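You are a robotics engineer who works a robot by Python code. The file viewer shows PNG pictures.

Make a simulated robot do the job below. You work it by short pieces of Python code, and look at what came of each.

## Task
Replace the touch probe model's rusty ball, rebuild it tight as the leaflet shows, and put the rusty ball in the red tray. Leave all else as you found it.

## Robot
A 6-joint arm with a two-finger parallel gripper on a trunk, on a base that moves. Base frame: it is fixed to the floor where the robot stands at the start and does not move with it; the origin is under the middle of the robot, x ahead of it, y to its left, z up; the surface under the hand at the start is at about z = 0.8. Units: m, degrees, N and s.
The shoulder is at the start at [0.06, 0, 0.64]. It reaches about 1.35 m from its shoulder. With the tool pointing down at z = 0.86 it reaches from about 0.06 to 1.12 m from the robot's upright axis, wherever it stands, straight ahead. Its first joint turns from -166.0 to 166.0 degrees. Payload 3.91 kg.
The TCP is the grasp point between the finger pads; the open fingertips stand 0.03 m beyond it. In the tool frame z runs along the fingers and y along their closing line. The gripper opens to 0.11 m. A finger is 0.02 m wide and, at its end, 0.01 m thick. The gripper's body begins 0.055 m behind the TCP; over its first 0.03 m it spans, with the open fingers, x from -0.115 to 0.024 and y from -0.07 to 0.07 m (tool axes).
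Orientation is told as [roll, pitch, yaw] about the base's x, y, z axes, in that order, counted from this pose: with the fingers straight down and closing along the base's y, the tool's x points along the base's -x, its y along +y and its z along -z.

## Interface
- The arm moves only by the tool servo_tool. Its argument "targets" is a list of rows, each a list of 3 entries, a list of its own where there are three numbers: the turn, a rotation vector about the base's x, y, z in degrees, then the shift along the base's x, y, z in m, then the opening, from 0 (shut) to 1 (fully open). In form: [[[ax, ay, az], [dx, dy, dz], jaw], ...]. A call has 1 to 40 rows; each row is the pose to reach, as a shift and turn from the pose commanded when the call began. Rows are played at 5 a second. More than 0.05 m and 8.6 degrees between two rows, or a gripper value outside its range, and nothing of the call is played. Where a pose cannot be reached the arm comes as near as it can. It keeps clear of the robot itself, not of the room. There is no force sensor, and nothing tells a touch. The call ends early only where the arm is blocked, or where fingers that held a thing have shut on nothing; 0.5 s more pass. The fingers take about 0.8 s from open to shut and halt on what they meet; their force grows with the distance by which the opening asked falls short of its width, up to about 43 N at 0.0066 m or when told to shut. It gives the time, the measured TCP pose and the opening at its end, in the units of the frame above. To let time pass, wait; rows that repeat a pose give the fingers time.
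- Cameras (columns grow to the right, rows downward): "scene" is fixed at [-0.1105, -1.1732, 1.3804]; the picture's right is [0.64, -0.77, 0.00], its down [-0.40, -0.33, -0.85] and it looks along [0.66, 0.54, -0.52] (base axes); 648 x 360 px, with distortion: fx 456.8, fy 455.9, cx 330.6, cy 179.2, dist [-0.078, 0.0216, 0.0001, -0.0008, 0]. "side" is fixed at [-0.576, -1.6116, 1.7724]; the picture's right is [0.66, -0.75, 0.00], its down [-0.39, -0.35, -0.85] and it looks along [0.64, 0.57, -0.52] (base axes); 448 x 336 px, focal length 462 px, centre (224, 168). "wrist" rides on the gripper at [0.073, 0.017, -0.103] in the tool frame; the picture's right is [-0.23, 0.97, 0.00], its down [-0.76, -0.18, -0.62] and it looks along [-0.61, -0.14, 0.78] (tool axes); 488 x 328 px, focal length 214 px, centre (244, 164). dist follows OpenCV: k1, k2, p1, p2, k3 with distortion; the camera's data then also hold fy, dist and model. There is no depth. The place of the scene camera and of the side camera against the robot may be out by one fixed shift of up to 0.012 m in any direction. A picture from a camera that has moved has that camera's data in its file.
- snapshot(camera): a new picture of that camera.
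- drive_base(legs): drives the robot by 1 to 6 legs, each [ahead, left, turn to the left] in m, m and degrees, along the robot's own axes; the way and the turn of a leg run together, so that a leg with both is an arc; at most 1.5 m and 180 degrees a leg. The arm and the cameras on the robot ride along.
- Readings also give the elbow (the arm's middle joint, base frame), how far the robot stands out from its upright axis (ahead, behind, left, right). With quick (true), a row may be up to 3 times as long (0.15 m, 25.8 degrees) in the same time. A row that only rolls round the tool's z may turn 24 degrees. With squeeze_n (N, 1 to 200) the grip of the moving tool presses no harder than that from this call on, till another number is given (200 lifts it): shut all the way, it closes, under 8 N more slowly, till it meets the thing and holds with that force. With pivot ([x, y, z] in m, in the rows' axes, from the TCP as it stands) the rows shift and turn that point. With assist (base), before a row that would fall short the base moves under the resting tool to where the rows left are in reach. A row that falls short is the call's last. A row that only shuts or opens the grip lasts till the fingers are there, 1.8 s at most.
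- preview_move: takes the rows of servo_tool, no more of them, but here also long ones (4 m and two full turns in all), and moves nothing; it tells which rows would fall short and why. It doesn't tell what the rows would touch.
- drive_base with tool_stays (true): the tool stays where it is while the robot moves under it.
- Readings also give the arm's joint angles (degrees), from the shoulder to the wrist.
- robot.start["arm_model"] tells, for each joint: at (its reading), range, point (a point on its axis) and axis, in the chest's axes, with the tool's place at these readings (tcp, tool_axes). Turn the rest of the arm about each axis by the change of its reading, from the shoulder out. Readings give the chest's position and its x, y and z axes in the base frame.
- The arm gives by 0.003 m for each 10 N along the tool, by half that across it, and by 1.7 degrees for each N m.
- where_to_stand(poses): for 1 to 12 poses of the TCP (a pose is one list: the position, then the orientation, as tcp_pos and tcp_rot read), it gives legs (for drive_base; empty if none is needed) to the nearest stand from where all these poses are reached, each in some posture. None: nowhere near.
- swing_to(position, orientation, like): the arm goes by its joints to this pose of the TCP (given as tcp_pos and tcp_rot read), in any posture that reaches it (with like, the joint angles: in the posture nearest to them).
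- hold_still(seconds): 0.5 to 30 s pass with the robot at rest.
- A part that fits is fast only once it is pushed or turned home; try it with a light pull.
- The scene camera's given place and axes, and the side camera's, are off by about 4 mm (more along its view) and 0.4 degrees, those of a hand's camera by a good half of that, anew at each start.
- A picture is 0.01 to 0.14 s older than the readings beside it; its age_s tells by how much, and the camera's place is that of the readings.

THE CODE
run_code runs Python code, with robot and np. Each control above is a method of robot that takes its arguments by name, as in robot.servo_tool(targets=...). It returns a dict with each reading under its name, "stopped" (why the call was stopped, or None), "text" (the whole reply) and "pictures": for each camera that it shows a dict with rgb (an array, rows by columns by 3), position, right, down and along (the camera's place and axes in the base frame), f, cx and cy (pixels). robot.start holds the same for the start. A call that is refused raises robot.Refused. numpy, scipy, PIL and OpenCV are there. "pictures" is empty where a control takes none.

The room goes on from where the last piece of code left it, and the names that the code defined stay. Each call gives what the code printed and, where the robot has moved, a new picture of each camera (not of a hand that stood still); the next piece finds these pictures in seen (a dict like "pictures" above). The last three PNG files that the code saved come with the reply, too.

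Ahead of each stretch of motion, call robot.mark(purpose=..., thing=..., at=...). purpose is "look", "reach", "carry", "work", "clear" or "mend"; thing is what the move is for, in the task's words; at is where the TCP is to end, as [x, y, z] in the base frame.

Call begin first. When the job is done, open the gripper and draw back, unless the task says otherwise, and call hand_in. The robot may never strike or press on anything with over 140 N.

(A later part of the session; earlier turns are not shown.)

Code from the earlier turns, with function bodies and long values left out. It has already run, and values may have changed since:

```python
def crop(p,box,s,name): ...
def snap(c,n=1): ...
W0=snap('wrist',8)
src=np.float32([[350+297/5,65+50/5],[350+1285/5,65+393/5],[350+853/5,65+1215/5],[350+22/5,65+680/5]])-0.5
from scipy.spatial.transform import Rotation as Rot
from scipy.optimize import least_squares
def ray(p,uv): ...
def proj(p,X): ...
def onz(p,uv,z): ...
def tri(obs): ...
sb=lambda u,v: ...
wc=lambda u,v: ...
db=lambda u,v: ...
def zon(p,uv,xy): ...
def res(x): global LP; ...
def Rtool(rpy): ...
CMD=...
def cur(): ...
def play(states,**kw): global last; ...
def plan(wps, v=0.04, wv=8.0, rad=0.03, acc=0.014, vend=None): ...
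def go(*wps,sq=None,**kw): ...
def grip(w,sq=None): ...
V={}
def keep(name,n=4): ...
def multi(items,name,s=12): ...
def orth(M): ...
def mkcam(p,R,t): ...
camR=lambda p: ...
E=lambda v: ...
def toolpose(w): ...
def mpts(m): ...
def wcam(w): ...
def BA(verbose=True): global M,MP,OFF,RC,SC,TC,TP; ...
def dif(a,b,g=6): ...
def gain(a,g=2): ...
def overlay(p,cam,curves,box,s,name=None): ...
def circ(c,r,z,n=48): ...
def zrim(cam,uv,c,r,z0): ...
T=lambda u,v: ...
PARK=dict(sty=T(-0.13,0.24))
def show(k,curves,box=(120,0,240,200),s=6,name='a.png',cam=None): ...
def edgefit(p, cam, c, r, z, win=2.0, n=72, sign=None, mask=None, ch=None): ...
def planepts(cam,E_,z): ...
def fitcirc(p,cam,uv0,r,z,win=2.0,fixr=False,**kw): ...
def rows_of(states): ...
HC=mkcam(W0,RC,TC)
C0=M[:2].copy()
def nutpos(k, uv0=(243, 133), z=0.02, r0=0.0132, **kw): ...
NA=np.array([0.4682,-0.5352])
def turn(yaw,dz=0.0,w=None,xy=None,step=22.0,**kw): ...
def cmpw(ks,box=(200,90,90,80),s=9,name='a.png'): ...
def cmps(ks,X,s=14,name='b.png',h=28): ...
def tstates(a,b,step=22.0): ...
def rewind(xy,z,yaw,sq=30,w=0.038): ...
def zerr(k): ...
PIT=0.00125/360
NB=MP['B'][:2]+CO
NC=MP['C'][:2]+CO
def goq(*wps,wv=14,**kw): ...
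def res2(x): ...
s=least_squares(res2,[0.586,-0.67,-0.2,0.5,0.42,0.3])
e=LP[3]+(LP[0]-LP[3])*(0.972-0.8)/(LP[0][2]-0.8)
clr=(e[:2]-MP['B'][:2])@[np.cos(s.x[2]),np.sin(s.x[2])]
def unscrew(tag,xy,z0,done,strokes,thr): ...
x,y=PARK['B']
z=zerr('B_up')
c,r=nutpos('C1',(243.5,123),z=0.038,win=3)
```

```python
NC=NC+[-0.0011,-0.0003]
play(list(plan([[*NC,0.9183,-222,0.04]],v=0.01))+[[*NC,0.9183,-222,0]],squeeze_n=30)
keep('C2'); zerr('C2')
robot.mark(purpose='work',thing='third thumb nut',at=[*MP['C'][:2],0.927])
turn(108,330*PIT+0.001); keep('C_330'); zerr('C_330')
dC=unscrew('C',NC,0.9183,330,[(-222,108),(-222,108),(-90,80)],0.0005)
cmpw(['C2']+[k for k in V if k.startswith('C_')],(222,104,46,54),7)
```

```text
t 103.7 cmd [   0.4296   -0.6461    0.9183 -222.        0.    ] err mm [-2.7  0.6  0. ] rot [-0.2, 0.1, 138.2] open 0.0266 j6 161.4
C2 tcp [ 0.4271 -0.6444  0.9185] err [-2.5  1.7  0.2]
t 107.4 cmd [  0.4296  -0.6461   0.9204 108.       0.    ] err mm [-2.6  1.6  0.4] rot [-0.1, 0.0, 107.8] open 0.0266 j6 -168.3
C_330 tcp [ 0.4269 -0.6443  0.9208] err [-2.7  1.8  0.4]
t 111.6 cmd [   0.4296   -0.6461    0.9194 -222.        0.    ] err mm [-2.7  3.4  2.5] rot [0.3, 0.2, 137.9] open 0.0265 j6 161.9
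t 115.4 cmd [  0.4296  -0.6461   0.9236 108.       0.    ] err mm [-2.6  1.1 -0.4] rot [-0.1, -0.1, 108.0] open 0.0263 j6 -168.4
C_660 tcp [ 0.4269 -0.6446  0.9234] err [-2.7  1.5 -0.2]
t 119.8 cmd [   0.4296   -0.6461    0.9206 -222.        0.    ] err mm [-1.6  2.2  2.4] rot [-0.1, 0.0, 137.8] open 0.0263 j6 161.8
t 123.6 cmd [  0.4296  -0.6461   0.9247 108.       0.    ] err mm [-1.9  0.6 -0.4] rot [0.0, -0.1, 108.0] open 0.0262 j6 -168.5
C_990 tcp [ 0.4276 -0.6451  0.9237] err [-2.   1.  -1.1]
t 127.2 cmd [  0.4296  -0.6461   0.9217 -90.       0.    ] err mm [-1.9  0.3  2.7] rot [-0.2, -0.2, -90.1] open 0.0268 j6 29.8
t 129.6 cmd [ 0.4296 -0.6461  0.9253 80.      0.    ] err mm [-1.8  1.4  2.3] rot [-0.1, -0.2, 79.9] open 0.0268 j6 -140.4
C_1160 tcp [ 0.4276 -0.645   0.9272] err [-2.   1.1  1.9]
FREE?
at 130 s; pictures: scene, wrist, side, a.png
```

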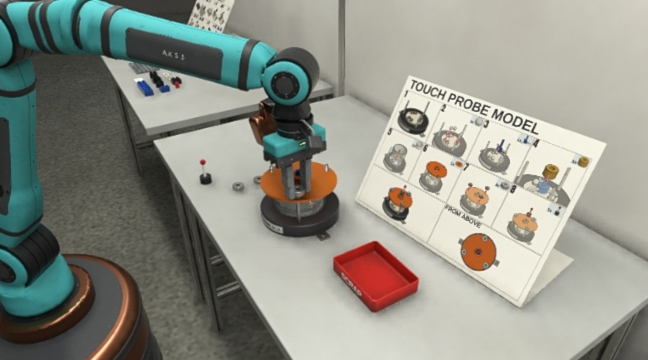

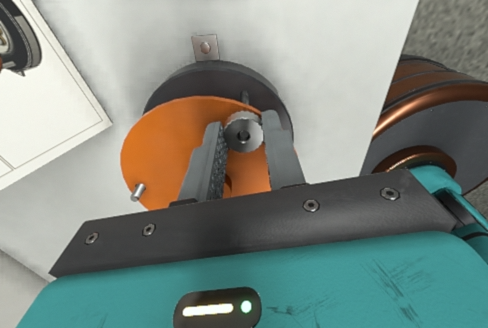

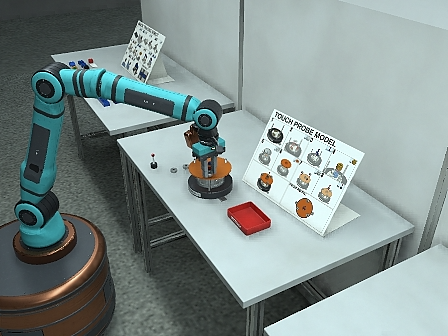

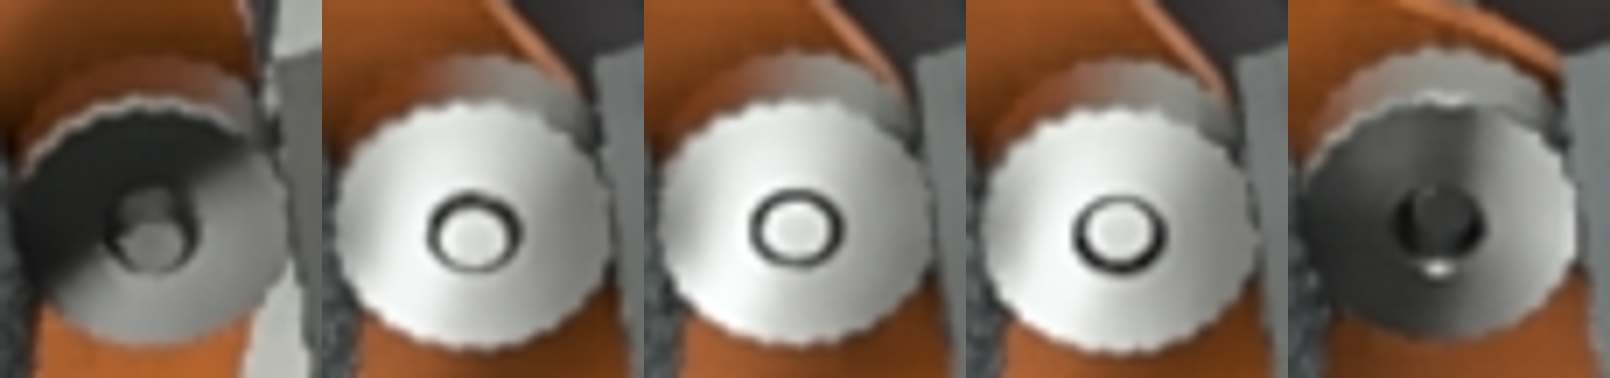

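```python
x,y=PARK['C']
robot.mark(purpose='carry',thing='third thumb nut',at=[x,y,0.832])
st=list(plan([[*NC,0.972,80,0],[x,y,0.965,50,0],[x,y,0.87,45,0],[x,y,0.8293,45,0]],rad=0.022,vend=0.006,acc=0.008))
play(st)
keep('C_down'); zerr('C_down')
robot.mark(purpose='clear',thing='third thumb nut',at=[x,y,0.9])
grip(0.042); keep('C_rel'); cmpw(['C_down','C_rel'],name='b.png')
N0=(NA+NB+NC)/3; print(N0)
robot.mark(purpose='reach',thing='orange lid',at=[*C0,0.92])
go([x,y,0.975,40,0.046],[*N0,0.975,-15,0.052],[*N0,0.94,-19,0.052],rad=0.035,vend=0.008)
v=keep('L1'); zerr('L1')
cur_=[circ(C0,0.0785,0.8875,90),circ(C0,0.0175,0.8975)]+[circ(MP[n],0.004,z,16) for n in 'ABC' for z in (0.902,0.8875)]
show('L1',cur_,(90,0,310,210),5)
```

```text
t 133.2 cmd [ 0.4072 -0.4063  0.8293 45.      0.    ] err mm [-1.5  1.6  3.6] rot [-0.3, -0.3, 45.1] open 0.0268 j6 -95.0
C_down tcp [ 0.4057 -0.4049  0.833 ] err [-1.5  1.4  3.7]
t 133.8 cmd [ 0.4072 -0.4063  0.8293 45.      0.042 ] err mm [-1.3  1.6  3.2] rot [-0.2, -0.3, 45.1] open 0.0419 j6 -95.0
[ 0.481  -0.6014]
t 137.2 cmd [  0.481   -0.6014   0.94   -19.       0.052 ] err mm [-3.8  1.2  1.2] rot [0.1, -0.5, -18.8] open 0.0508 j6 -36.6
L1 tcp [ 0.4781 -0.6002  0.9423] err [-2.9  1.2  2.3]
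at 137 s; pictures: scene, wrist, side, b.png, a.png
```

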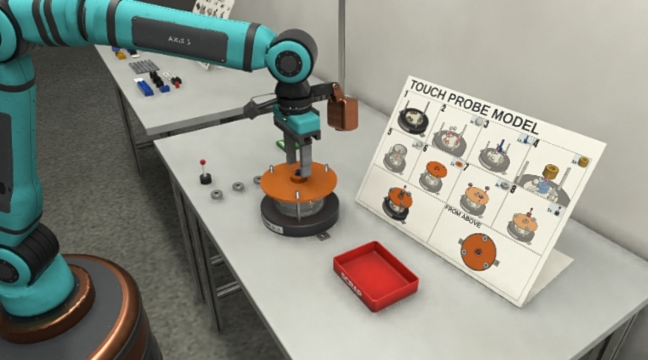

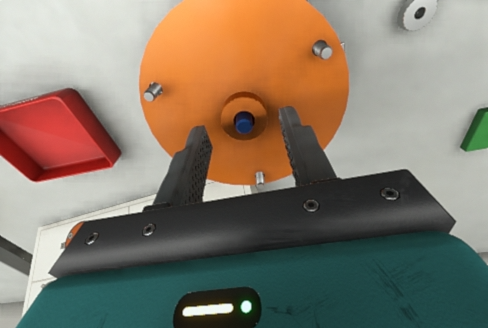

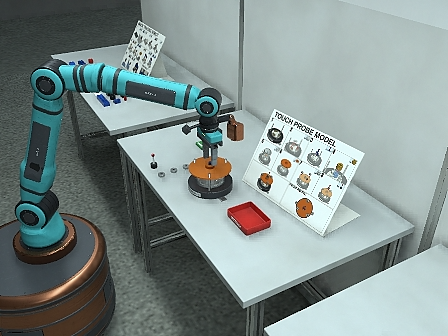

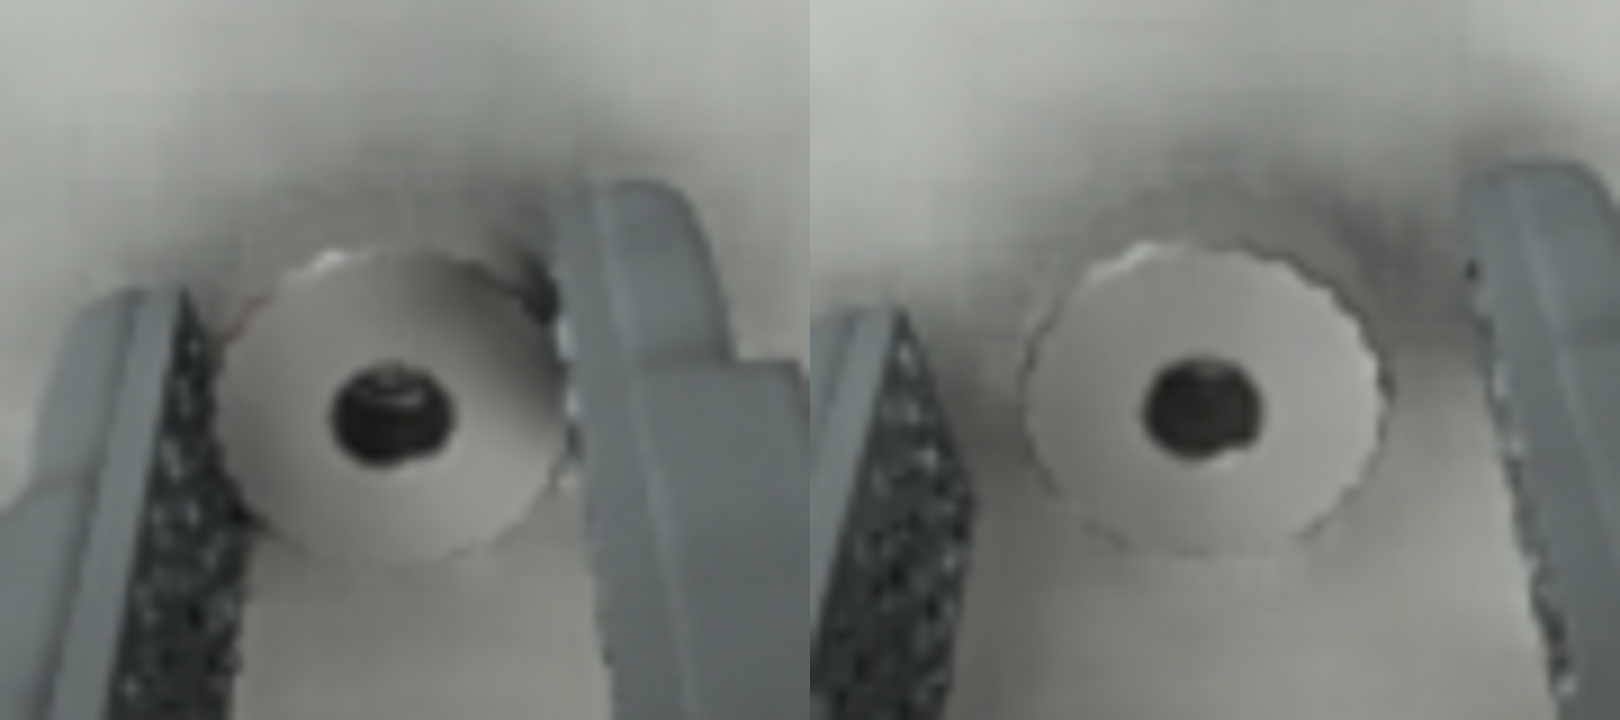

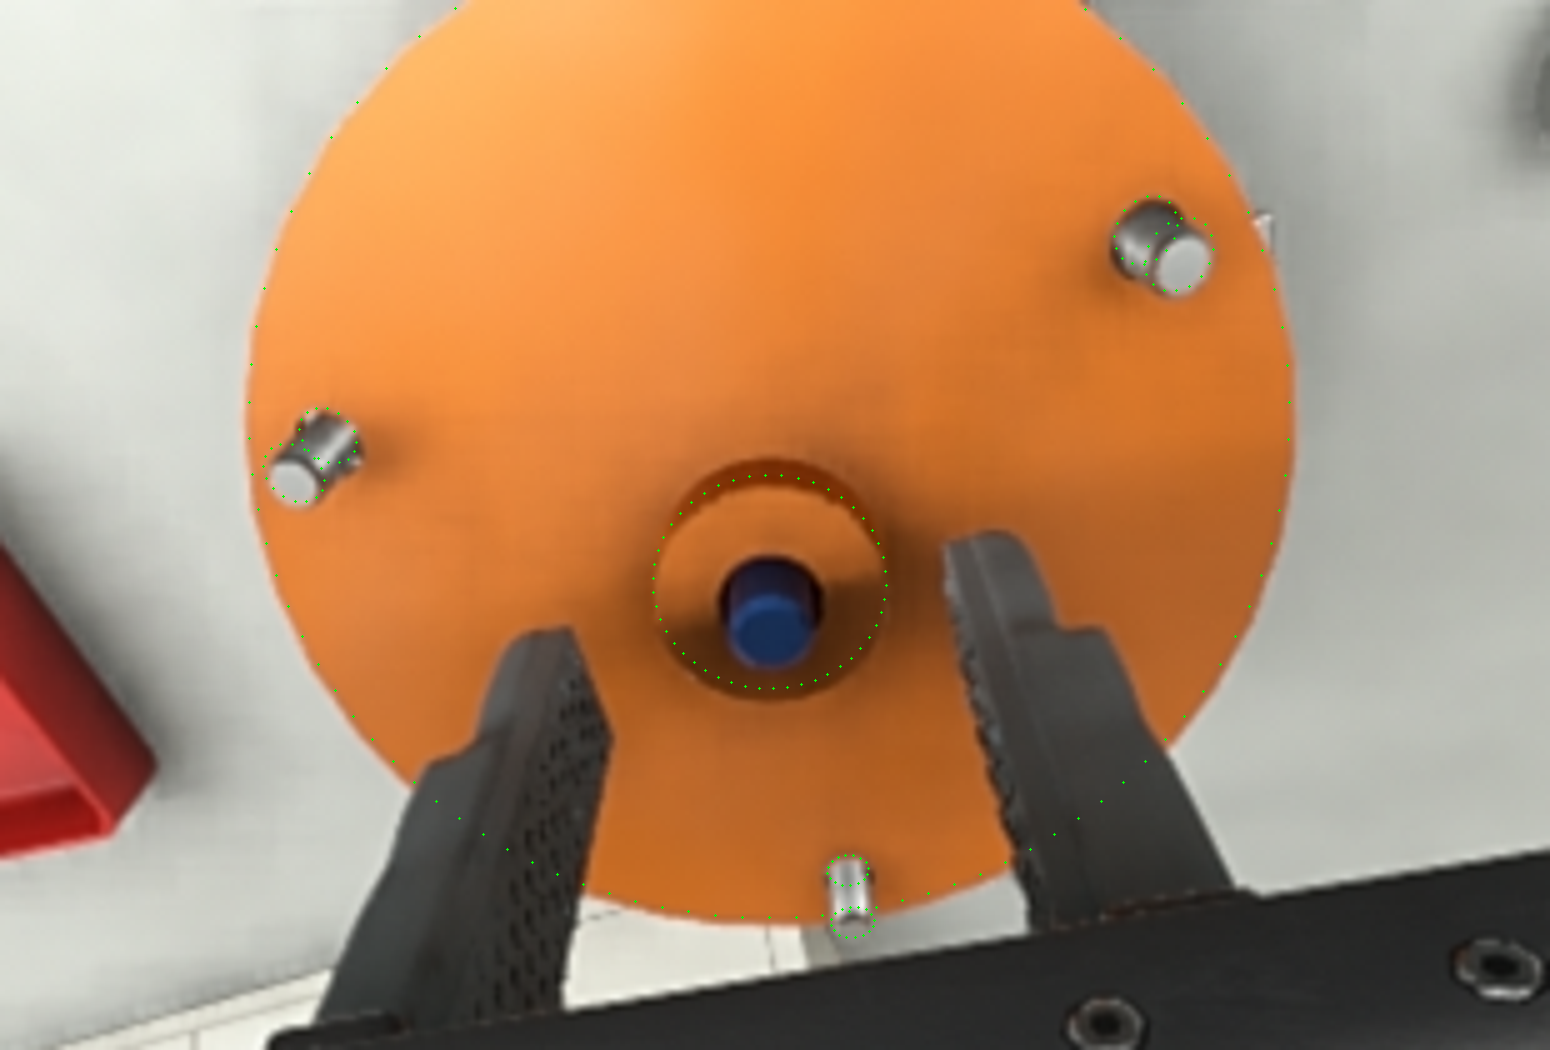

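```python
ROD={n:np.array([*MP[n][:2],0.902]) for n in 'ABC'}
def pnp(k,obs,pr=True):
    w=V[k]['w']; R0,t0=toolpose(w)
    def f(e):
        R=E(e[:3])@R0; t=t0+e[3:]/1000; c=mkcam(W0,R@RC,t+R@TC)
        return np.concatenate([e[:3]/0.15,e[3:]/1.2,(t-w['tcp'])/0.0012,Rot.from_matrix(R@Rtool(w['rot']).T).as_rotvec(degrees=True)/0.15]+[(proj(c,X)[0]-uv)/0.25 for X,uv in obs])
    s=least_squares(f,np.zeros(6)); R=E(s.x[:3])@R0; t=t0+s.x[3:]/1000; TP[k]=(R,t)
    if pr: print(k,'tcp',t,'tip',t+0.03*R[:,2],'tip-cmd',np.round((t+0.03*R[:,2]+[0,0,0.03]-w['cmd'][:3])*1000,1),'rpy',np.round(Rot.from_matrix(R@np.diag([-1,1,-1])).as_euler('xyz',degrees=True),2),'res',np.round(s.fun[12:]*0.25,2))
    return mkcam(w,R@RC,t+R@TC)
cam=pnp('L1',[(ROD['A'],(326.4,52.4)),(ROD['C'],(148.8,96.6)),(ROD['B'],(260.4,185.2))])
print('stem',zon(cam,(244.2,126.8),C0))
print(fitcirc(V['L1']['w'],cam,proj(cam,[*C0,0.8875])[0],0.0785,0.8875,n=180))
R,t=TP['L1']; d=C0-(t+0.03*R[:,2])[:2]; print(d)
NL=N0+np.clip(d,-0.002,0.002)*0.7
go([*NL,0.918,-19,0.05],v=0.012)
v=keep('L2'); zerr('L2'); show('L2',cur_,(90,0,310,210),5)
```

```text
L1 tcp [ 0.4782 -0.6     0.9425] tip [ 0.4785 -0.6     0.9125] tip-cmd [-2.5  1.4  2.5] rpy [  0.09  -0.52 -18.73] res [-0.22  0.07 -0.01 -0.31  0.38  0.33]
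stem [ 0.4787 -0.5997  0.9091]
(array([ 0.4791, -0.5999]), np.float64(0.07908654008472034), array([244.2491, 113.6884]), 131, np.float64(0.11176943089660774))
[0.0002 0.0003]
t 138.3 cmd [  0.4812  -0.6012   0.918  -19.       0.05  ] err mm [-1.7  1.9  2.1] rot [0.0, -0.5, -18.8] open 0.0508 j6 -36.5
L2 tcp [ 0.4796 -0.5989  0.9204] err [-1.6  2.2  2.4]
at 138 s; pictures: scene, wrist, side, a.png
```

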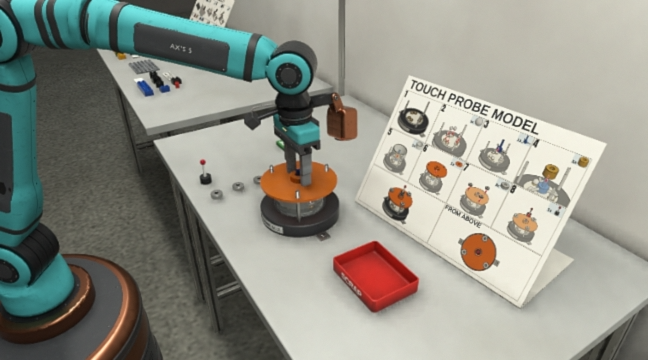

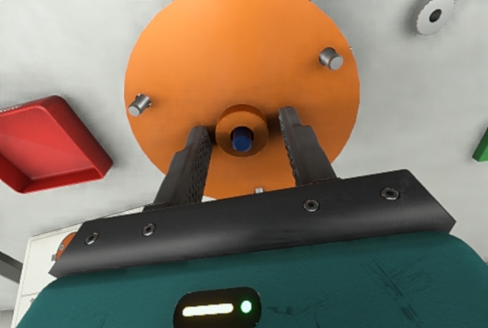

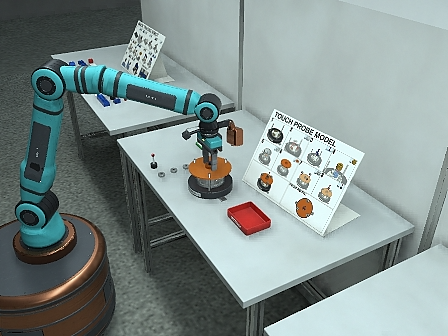

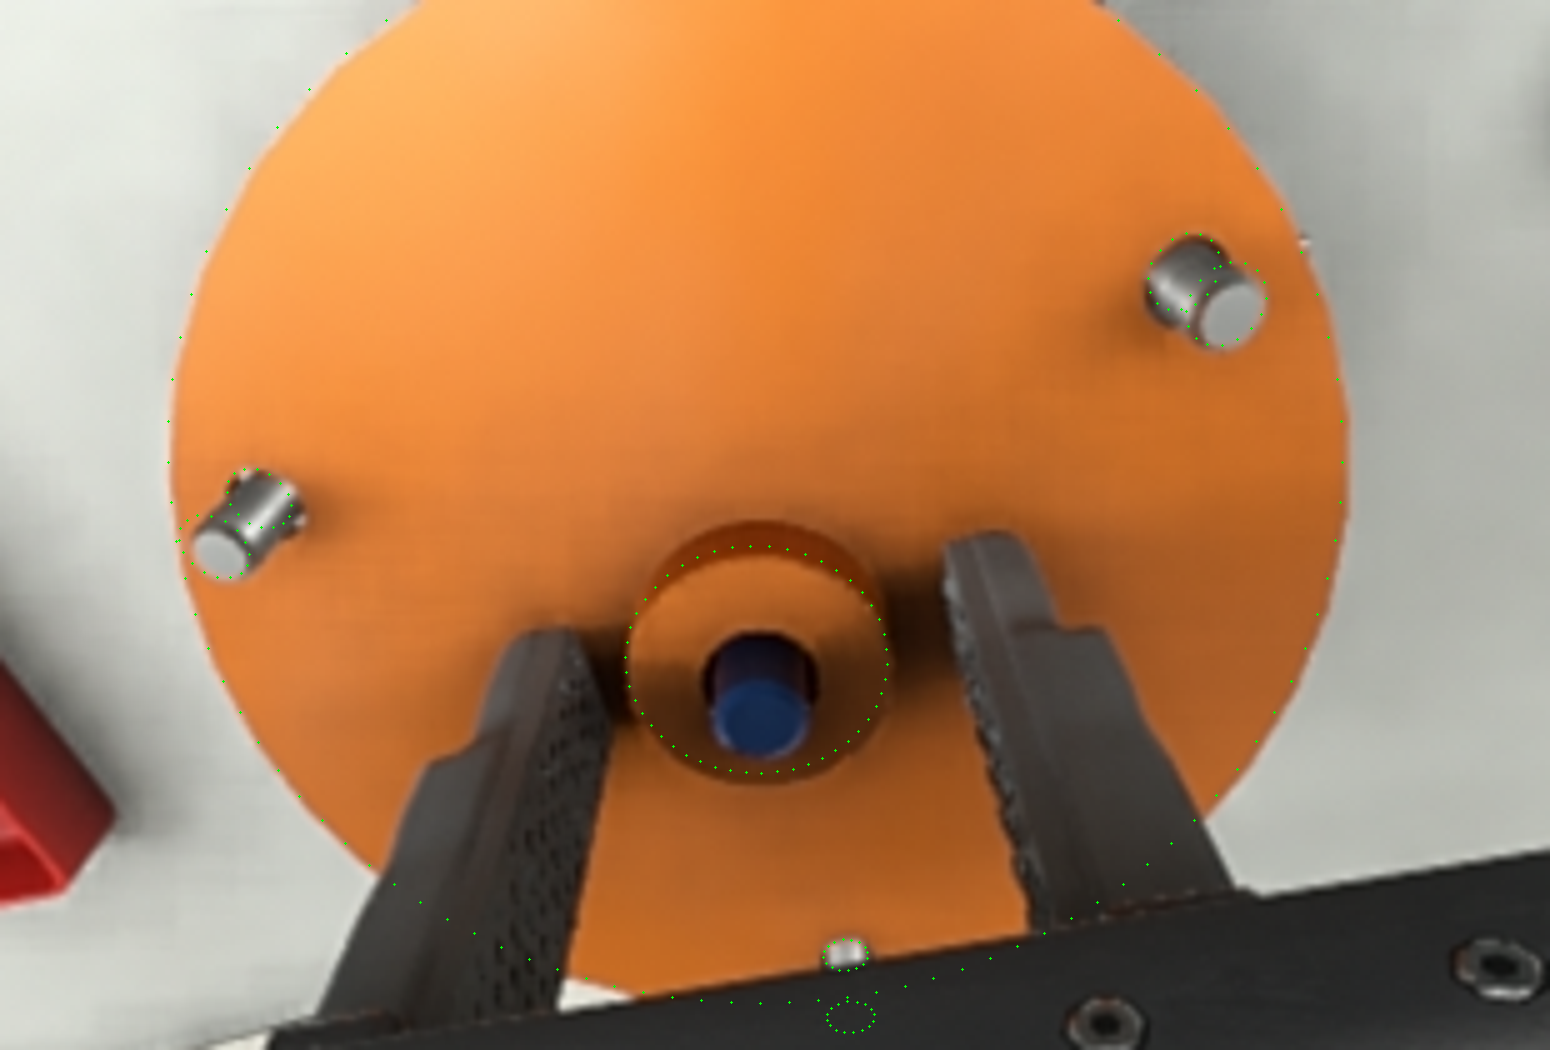

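```python
STEM=np.array([*C0,0.9091])
cam=pnp('L2',[(ROD['A'],(90+1230/5,314/5)),(ROD['C'],(90+221/5,554/5)),(STEM,(90+759/5,720/5))])
R,t=TP['L2']; d=C0-(t+0.03*R[:,2])[:2]; print(d); NL=NL+np.clip(d,-0.002,0.002)
zl=0.918-max(0,min(0.001,t[2]-0.9197))
play([[*NL,zl,-19,0.043],[*NL,zl,-19,0]],squeeze_n=30)
keep('L3'); zerr('L3')
PARK['lid']=T(-0.08,0.385)
robot.mark(purpose='carry',thing='orange lid',at=[*PARK['lid'],0.836])
go([*NL,0.950,-19,0],v=0.006,acc=0.004)
v=keep('L4'); zerr('L4')
cmpw(['L3','L4'],(110,0,270,210),3); cmps(['L3','L4'],[*C0,0.88],8,h=50)
```

```text
L2 tcp [ 0.4787 -0.5986  0.9207] tip [ 0.479  -0.5987  0.8907] tip-cmd [-2.2  2.5  2.7] rpy [ -0.    -0.44 -18.72] res [-0.14 -0.16 -0.04 -0.12  0.21  0.3 ]
[-0.0003 -0.0011]
t 139.7 cmd [  0.4809  -0.6022   0.917  -19.       0.    ] err mm [-1.7  2.8  2.2] rot [0.2, -0.2, -18.8] open 0.0357 j6 -36.5
L3 tcp [ 0.4794 -0.5994  0.9194] err [-1.5  2.9  2.4]
t 141.5 cmd [  0.4809  -0.6022   0.95   -19.       0.    ] err mm [-1.4  1.2  2.5] rot [0.2, -0.1, -18.8] open 0.0357 j6 -36.6
L4 tcp [ 0.4797 -0.6019  0.9521] err [-1.2  0.3  2.1]
at 141 s; pictures: scene, wrist, side, a.png, b.png
```

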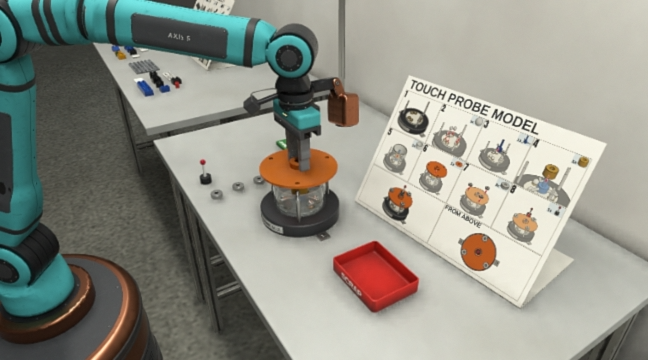

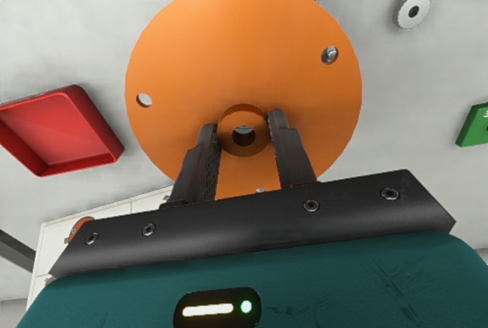

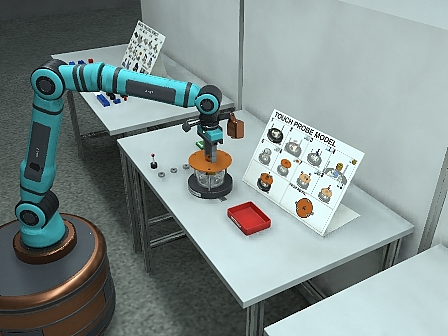

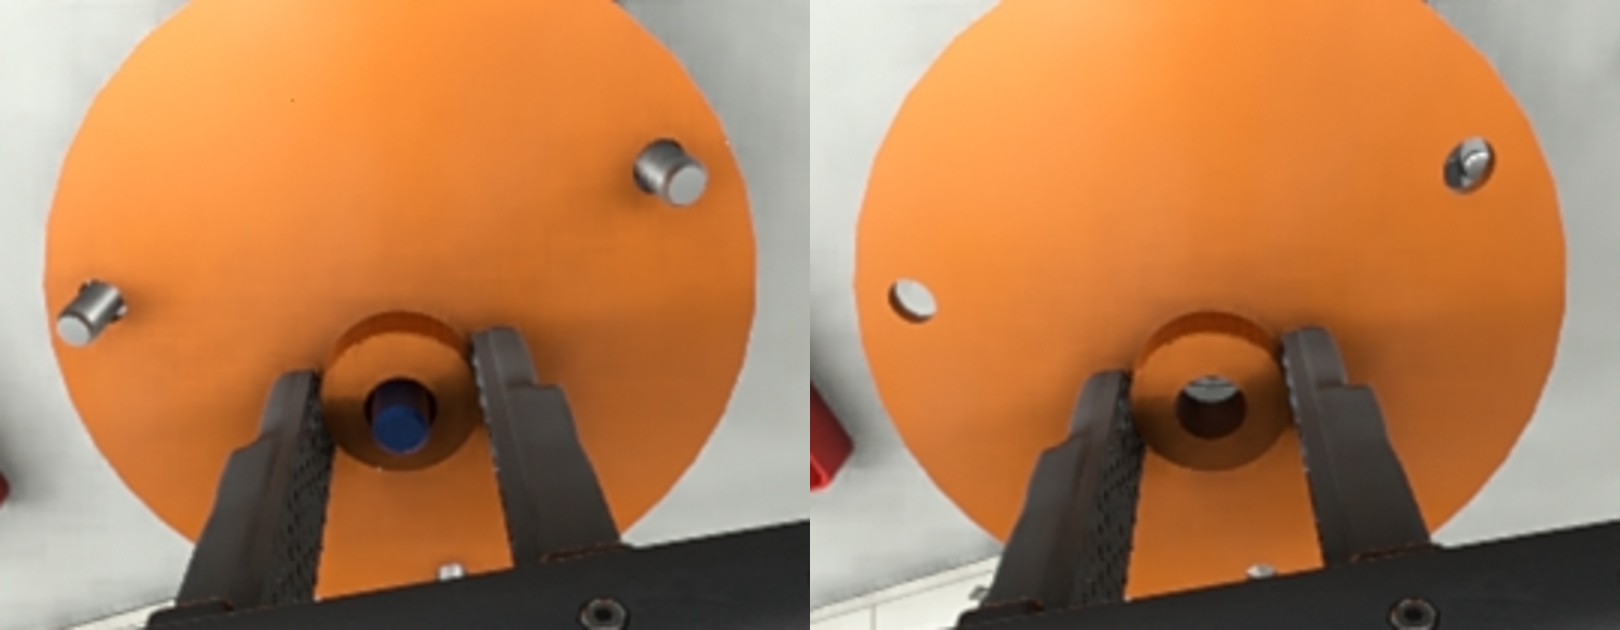

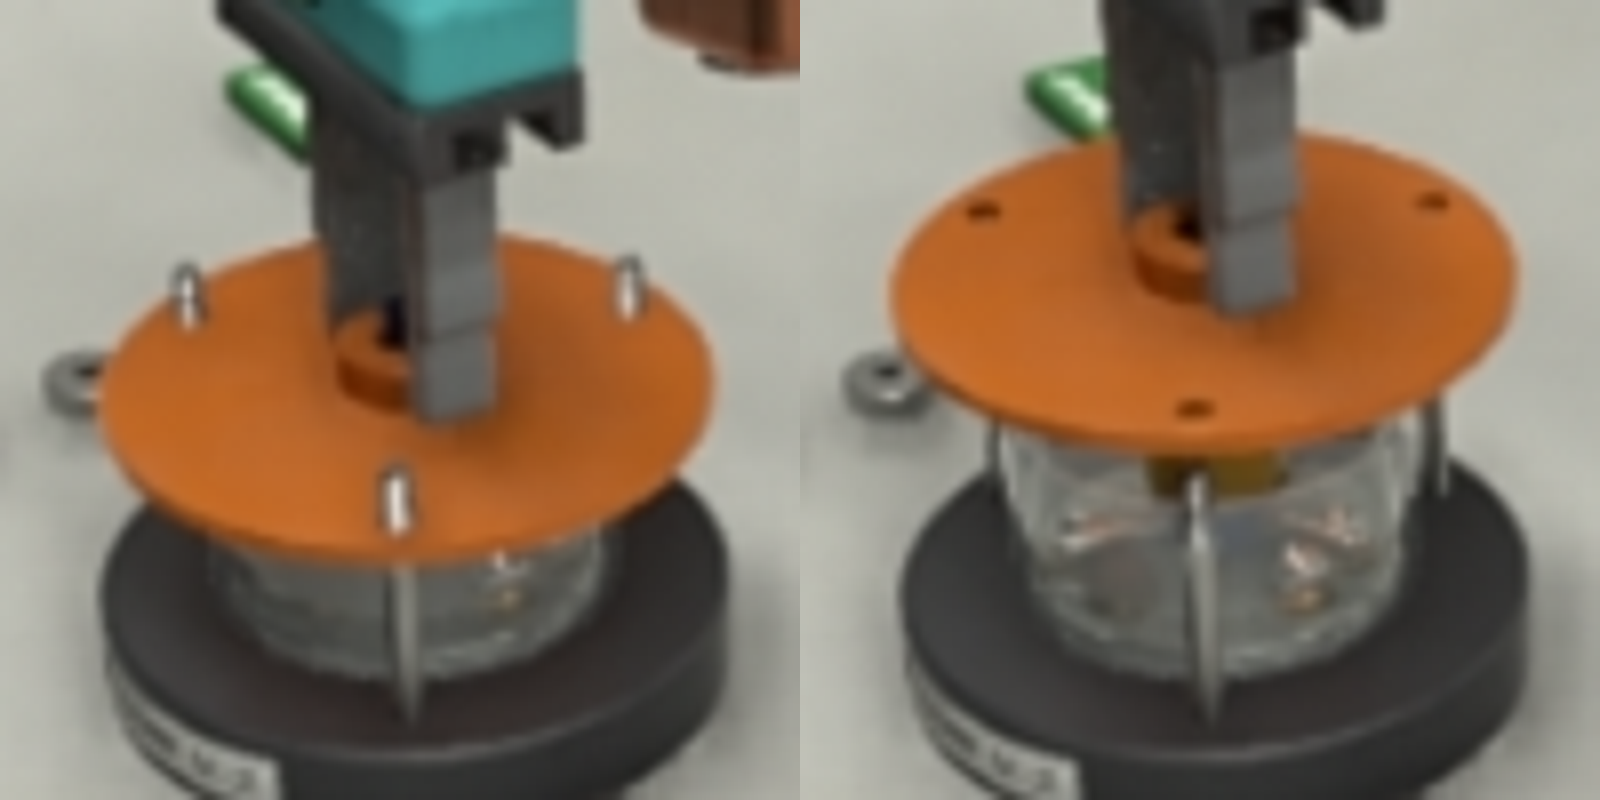

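```python
x,y=PARK['lid']
go([*NL,0.975,-19,0],[x,y,0.95,-19,0],[x,y,0.838,-19,0],rad=[0.025,0.06],vend=0.005)
v=keep('L5'); zerr('L5')
cmpw(['L4','L5'],(110,0,270,210),3); cmps(['L5'],[x,y,0.81],10,h=45); crop(v['s'],(255,150,345,245),12,'c.png')
```

```text
t 145.5 cmd [  0.5272  -0.2095   0.838  -19.       0.    ] err mm [-1.   3.   1.5] rot [0.1, -0.1, -18.8] open 0.0357 j6 -5.4
L5 tcp [ 0.5261 -0.2071  0.8396] err [-1.1  2.4  1.6]
at 145 s; pictures: scene, wrist, side, a.png, b.png, c.png
```

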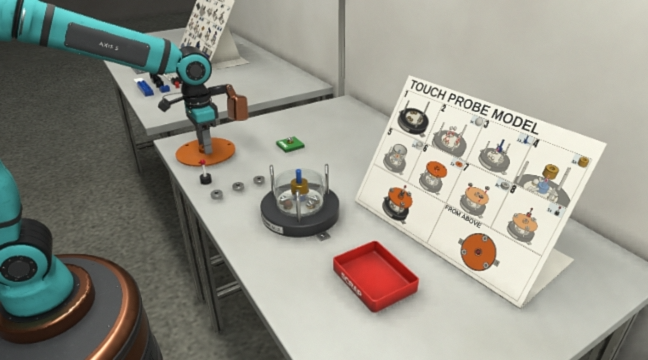

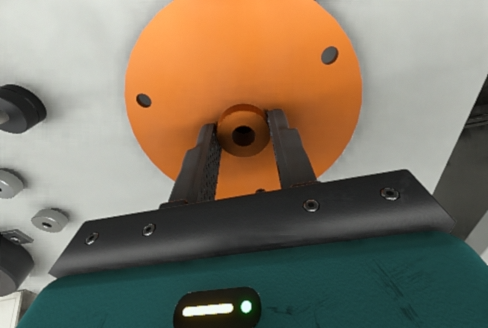

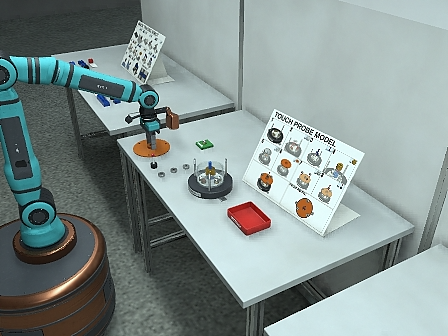

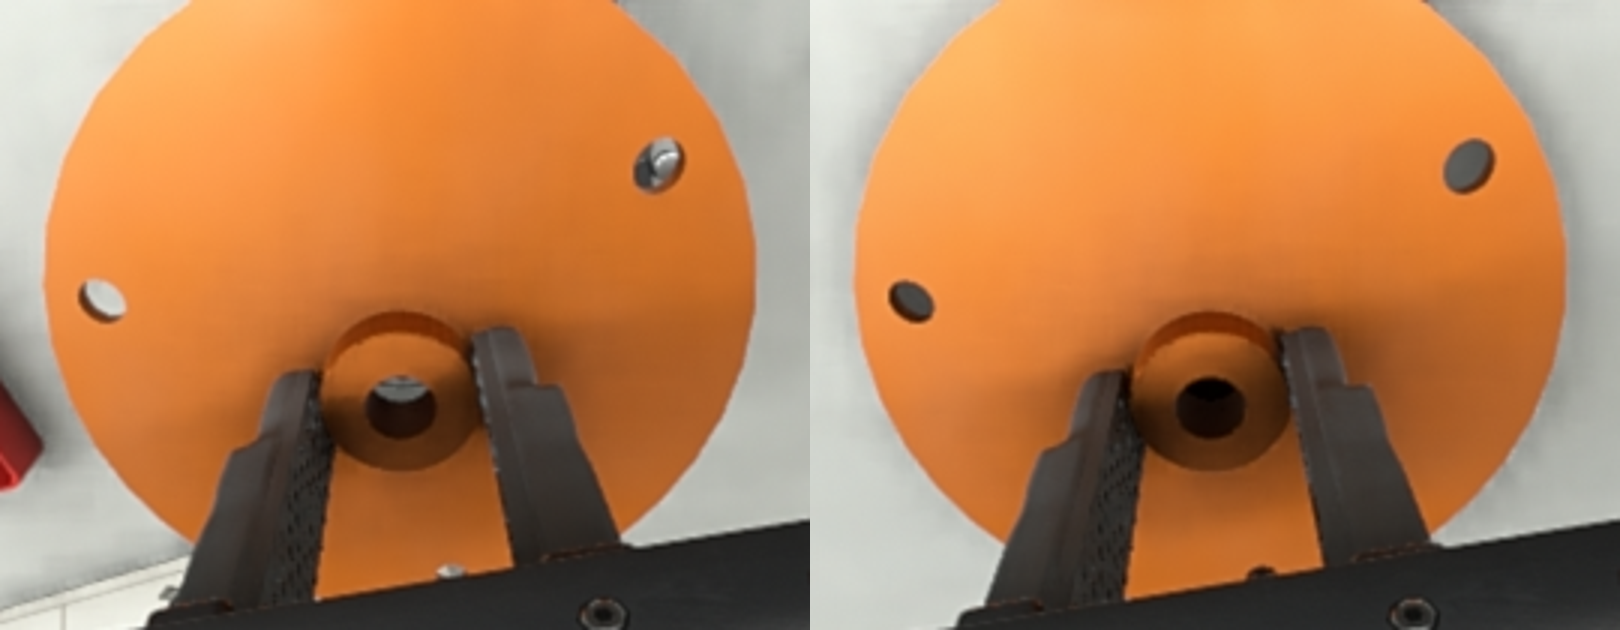

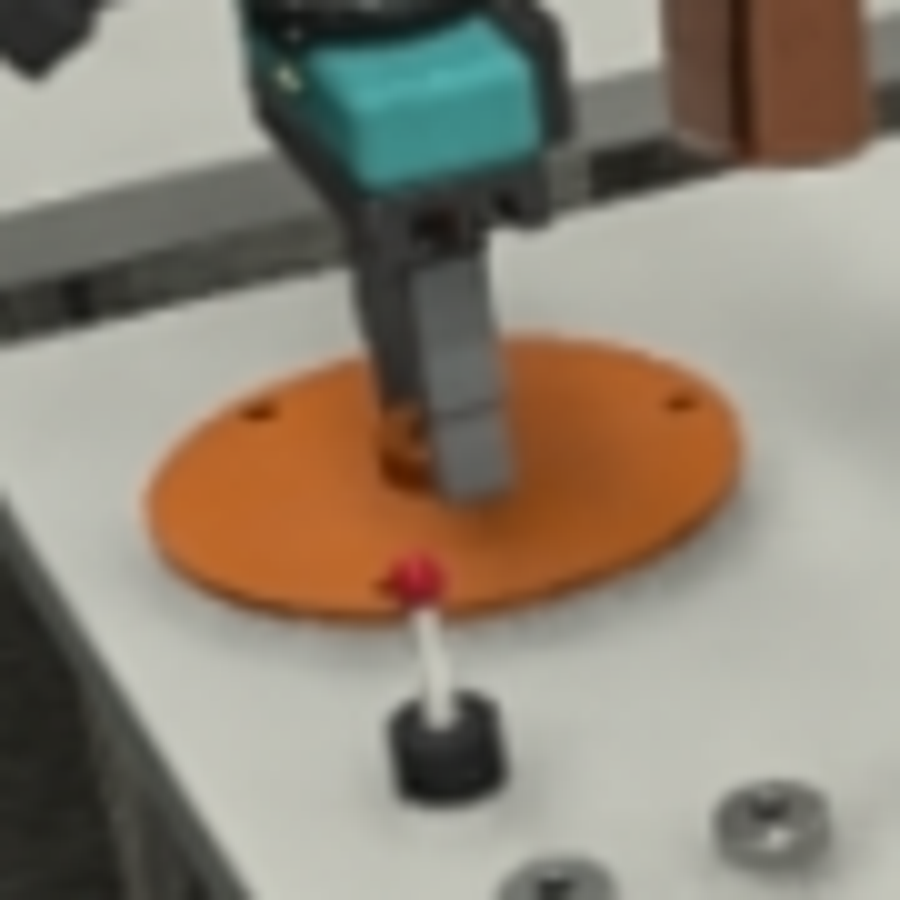

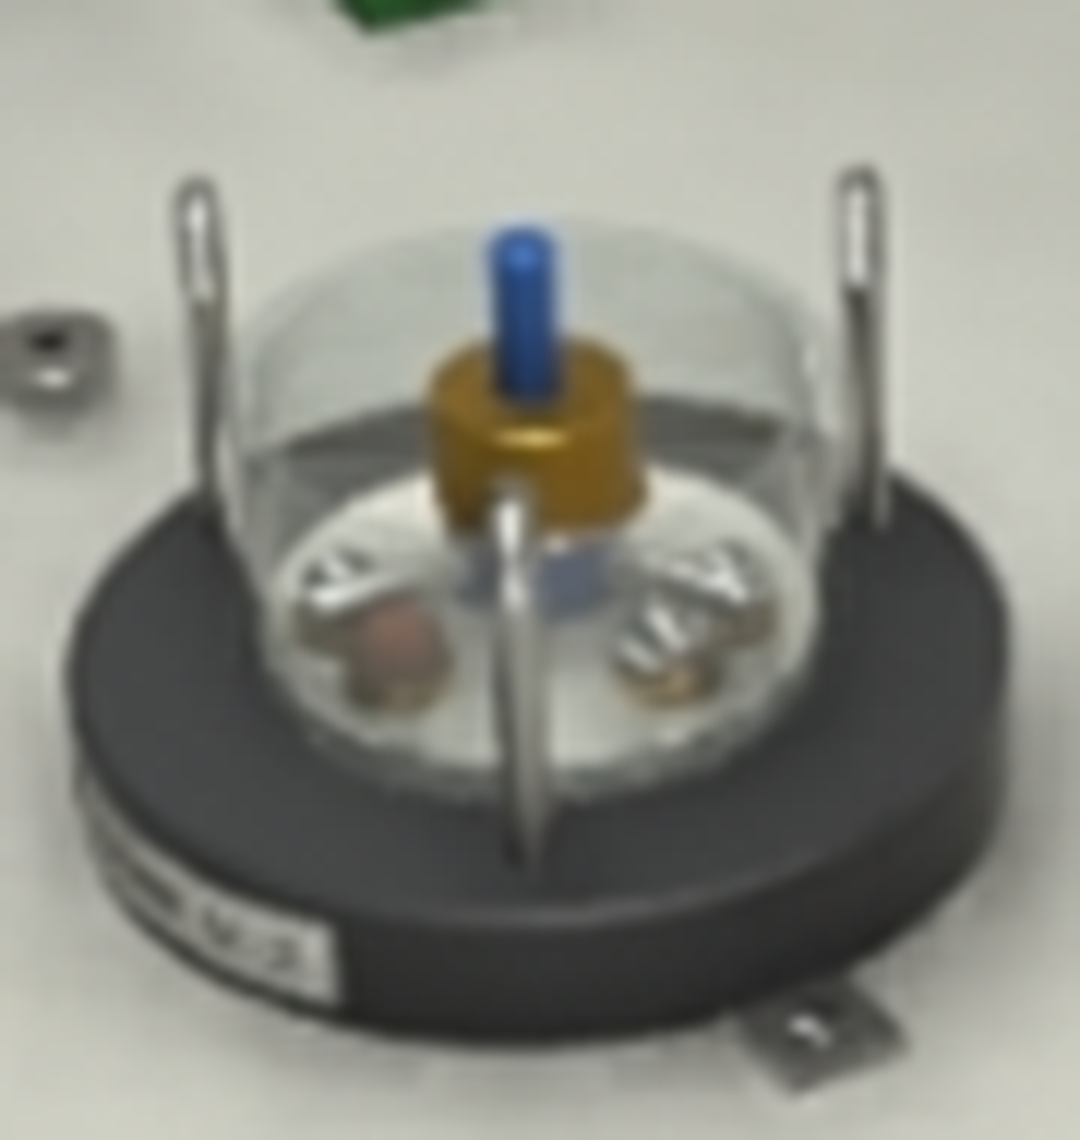

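```python
go([x,y,0.834,-19,0],v=0.003)
keep('L_down'); zerr('L_down')
robot.mark(purpose='clear',thing='orange lid',at=[x,y,0.92])
grip(0.052); keep('L_rel'); cmpw(['L_down','L_rel'],(110,0,270,210),3,'b.png')
robot.mark(purpose='reach',thing='clear tube',at=[*C0,0.895])
go([x,y,0.96,-19,0.06],[*N0,0.985,-19,0.11],[*N0,0.935,-19,0.11],rad=[0.05,0.03],vend=0.008)
v=keep('T1'); zerr('T1')
cur_=[circ(C0,0.052,0.8835,90)]+[circ(MP[n],0.004,0.902,16) for n in 'ABC']
show('T1',cur_,(130,20,230,180),7)
```

```text
t 146.2 cmd [  0.5272  -0.2095   0.834  -19.       0.    ] err mm [-2.6  1.7  2.5] rot [0.1, -0.1, -18.8] open 0.0357 j6 -5.4
L_down tcp [ 0.5248 -0.2071  0.8363] err [-2.4  2.4  2.3]
t 147.2 cmd [  0.5272  -0.2095   0.834  -19.       0.052 ] err mm [-2.2  2.   2.2] rot [0.1, -0.1, -18.8] open 0.0518 j6 -5.4
t 151.4 cmd [  0.481   -0.6014   0.935  -19.       0.11  ] err mm [-2.5  2.1  1.8] rot [0.1, -0.2, -18.9] open 0.1094 j6 -36.2
T1 tcp [ 0.4791 -0.5987  0.9365] err [-1.9  2.7  1.5]
at 151 s; pictures: scene, wrist, side, b.png, a.png
```

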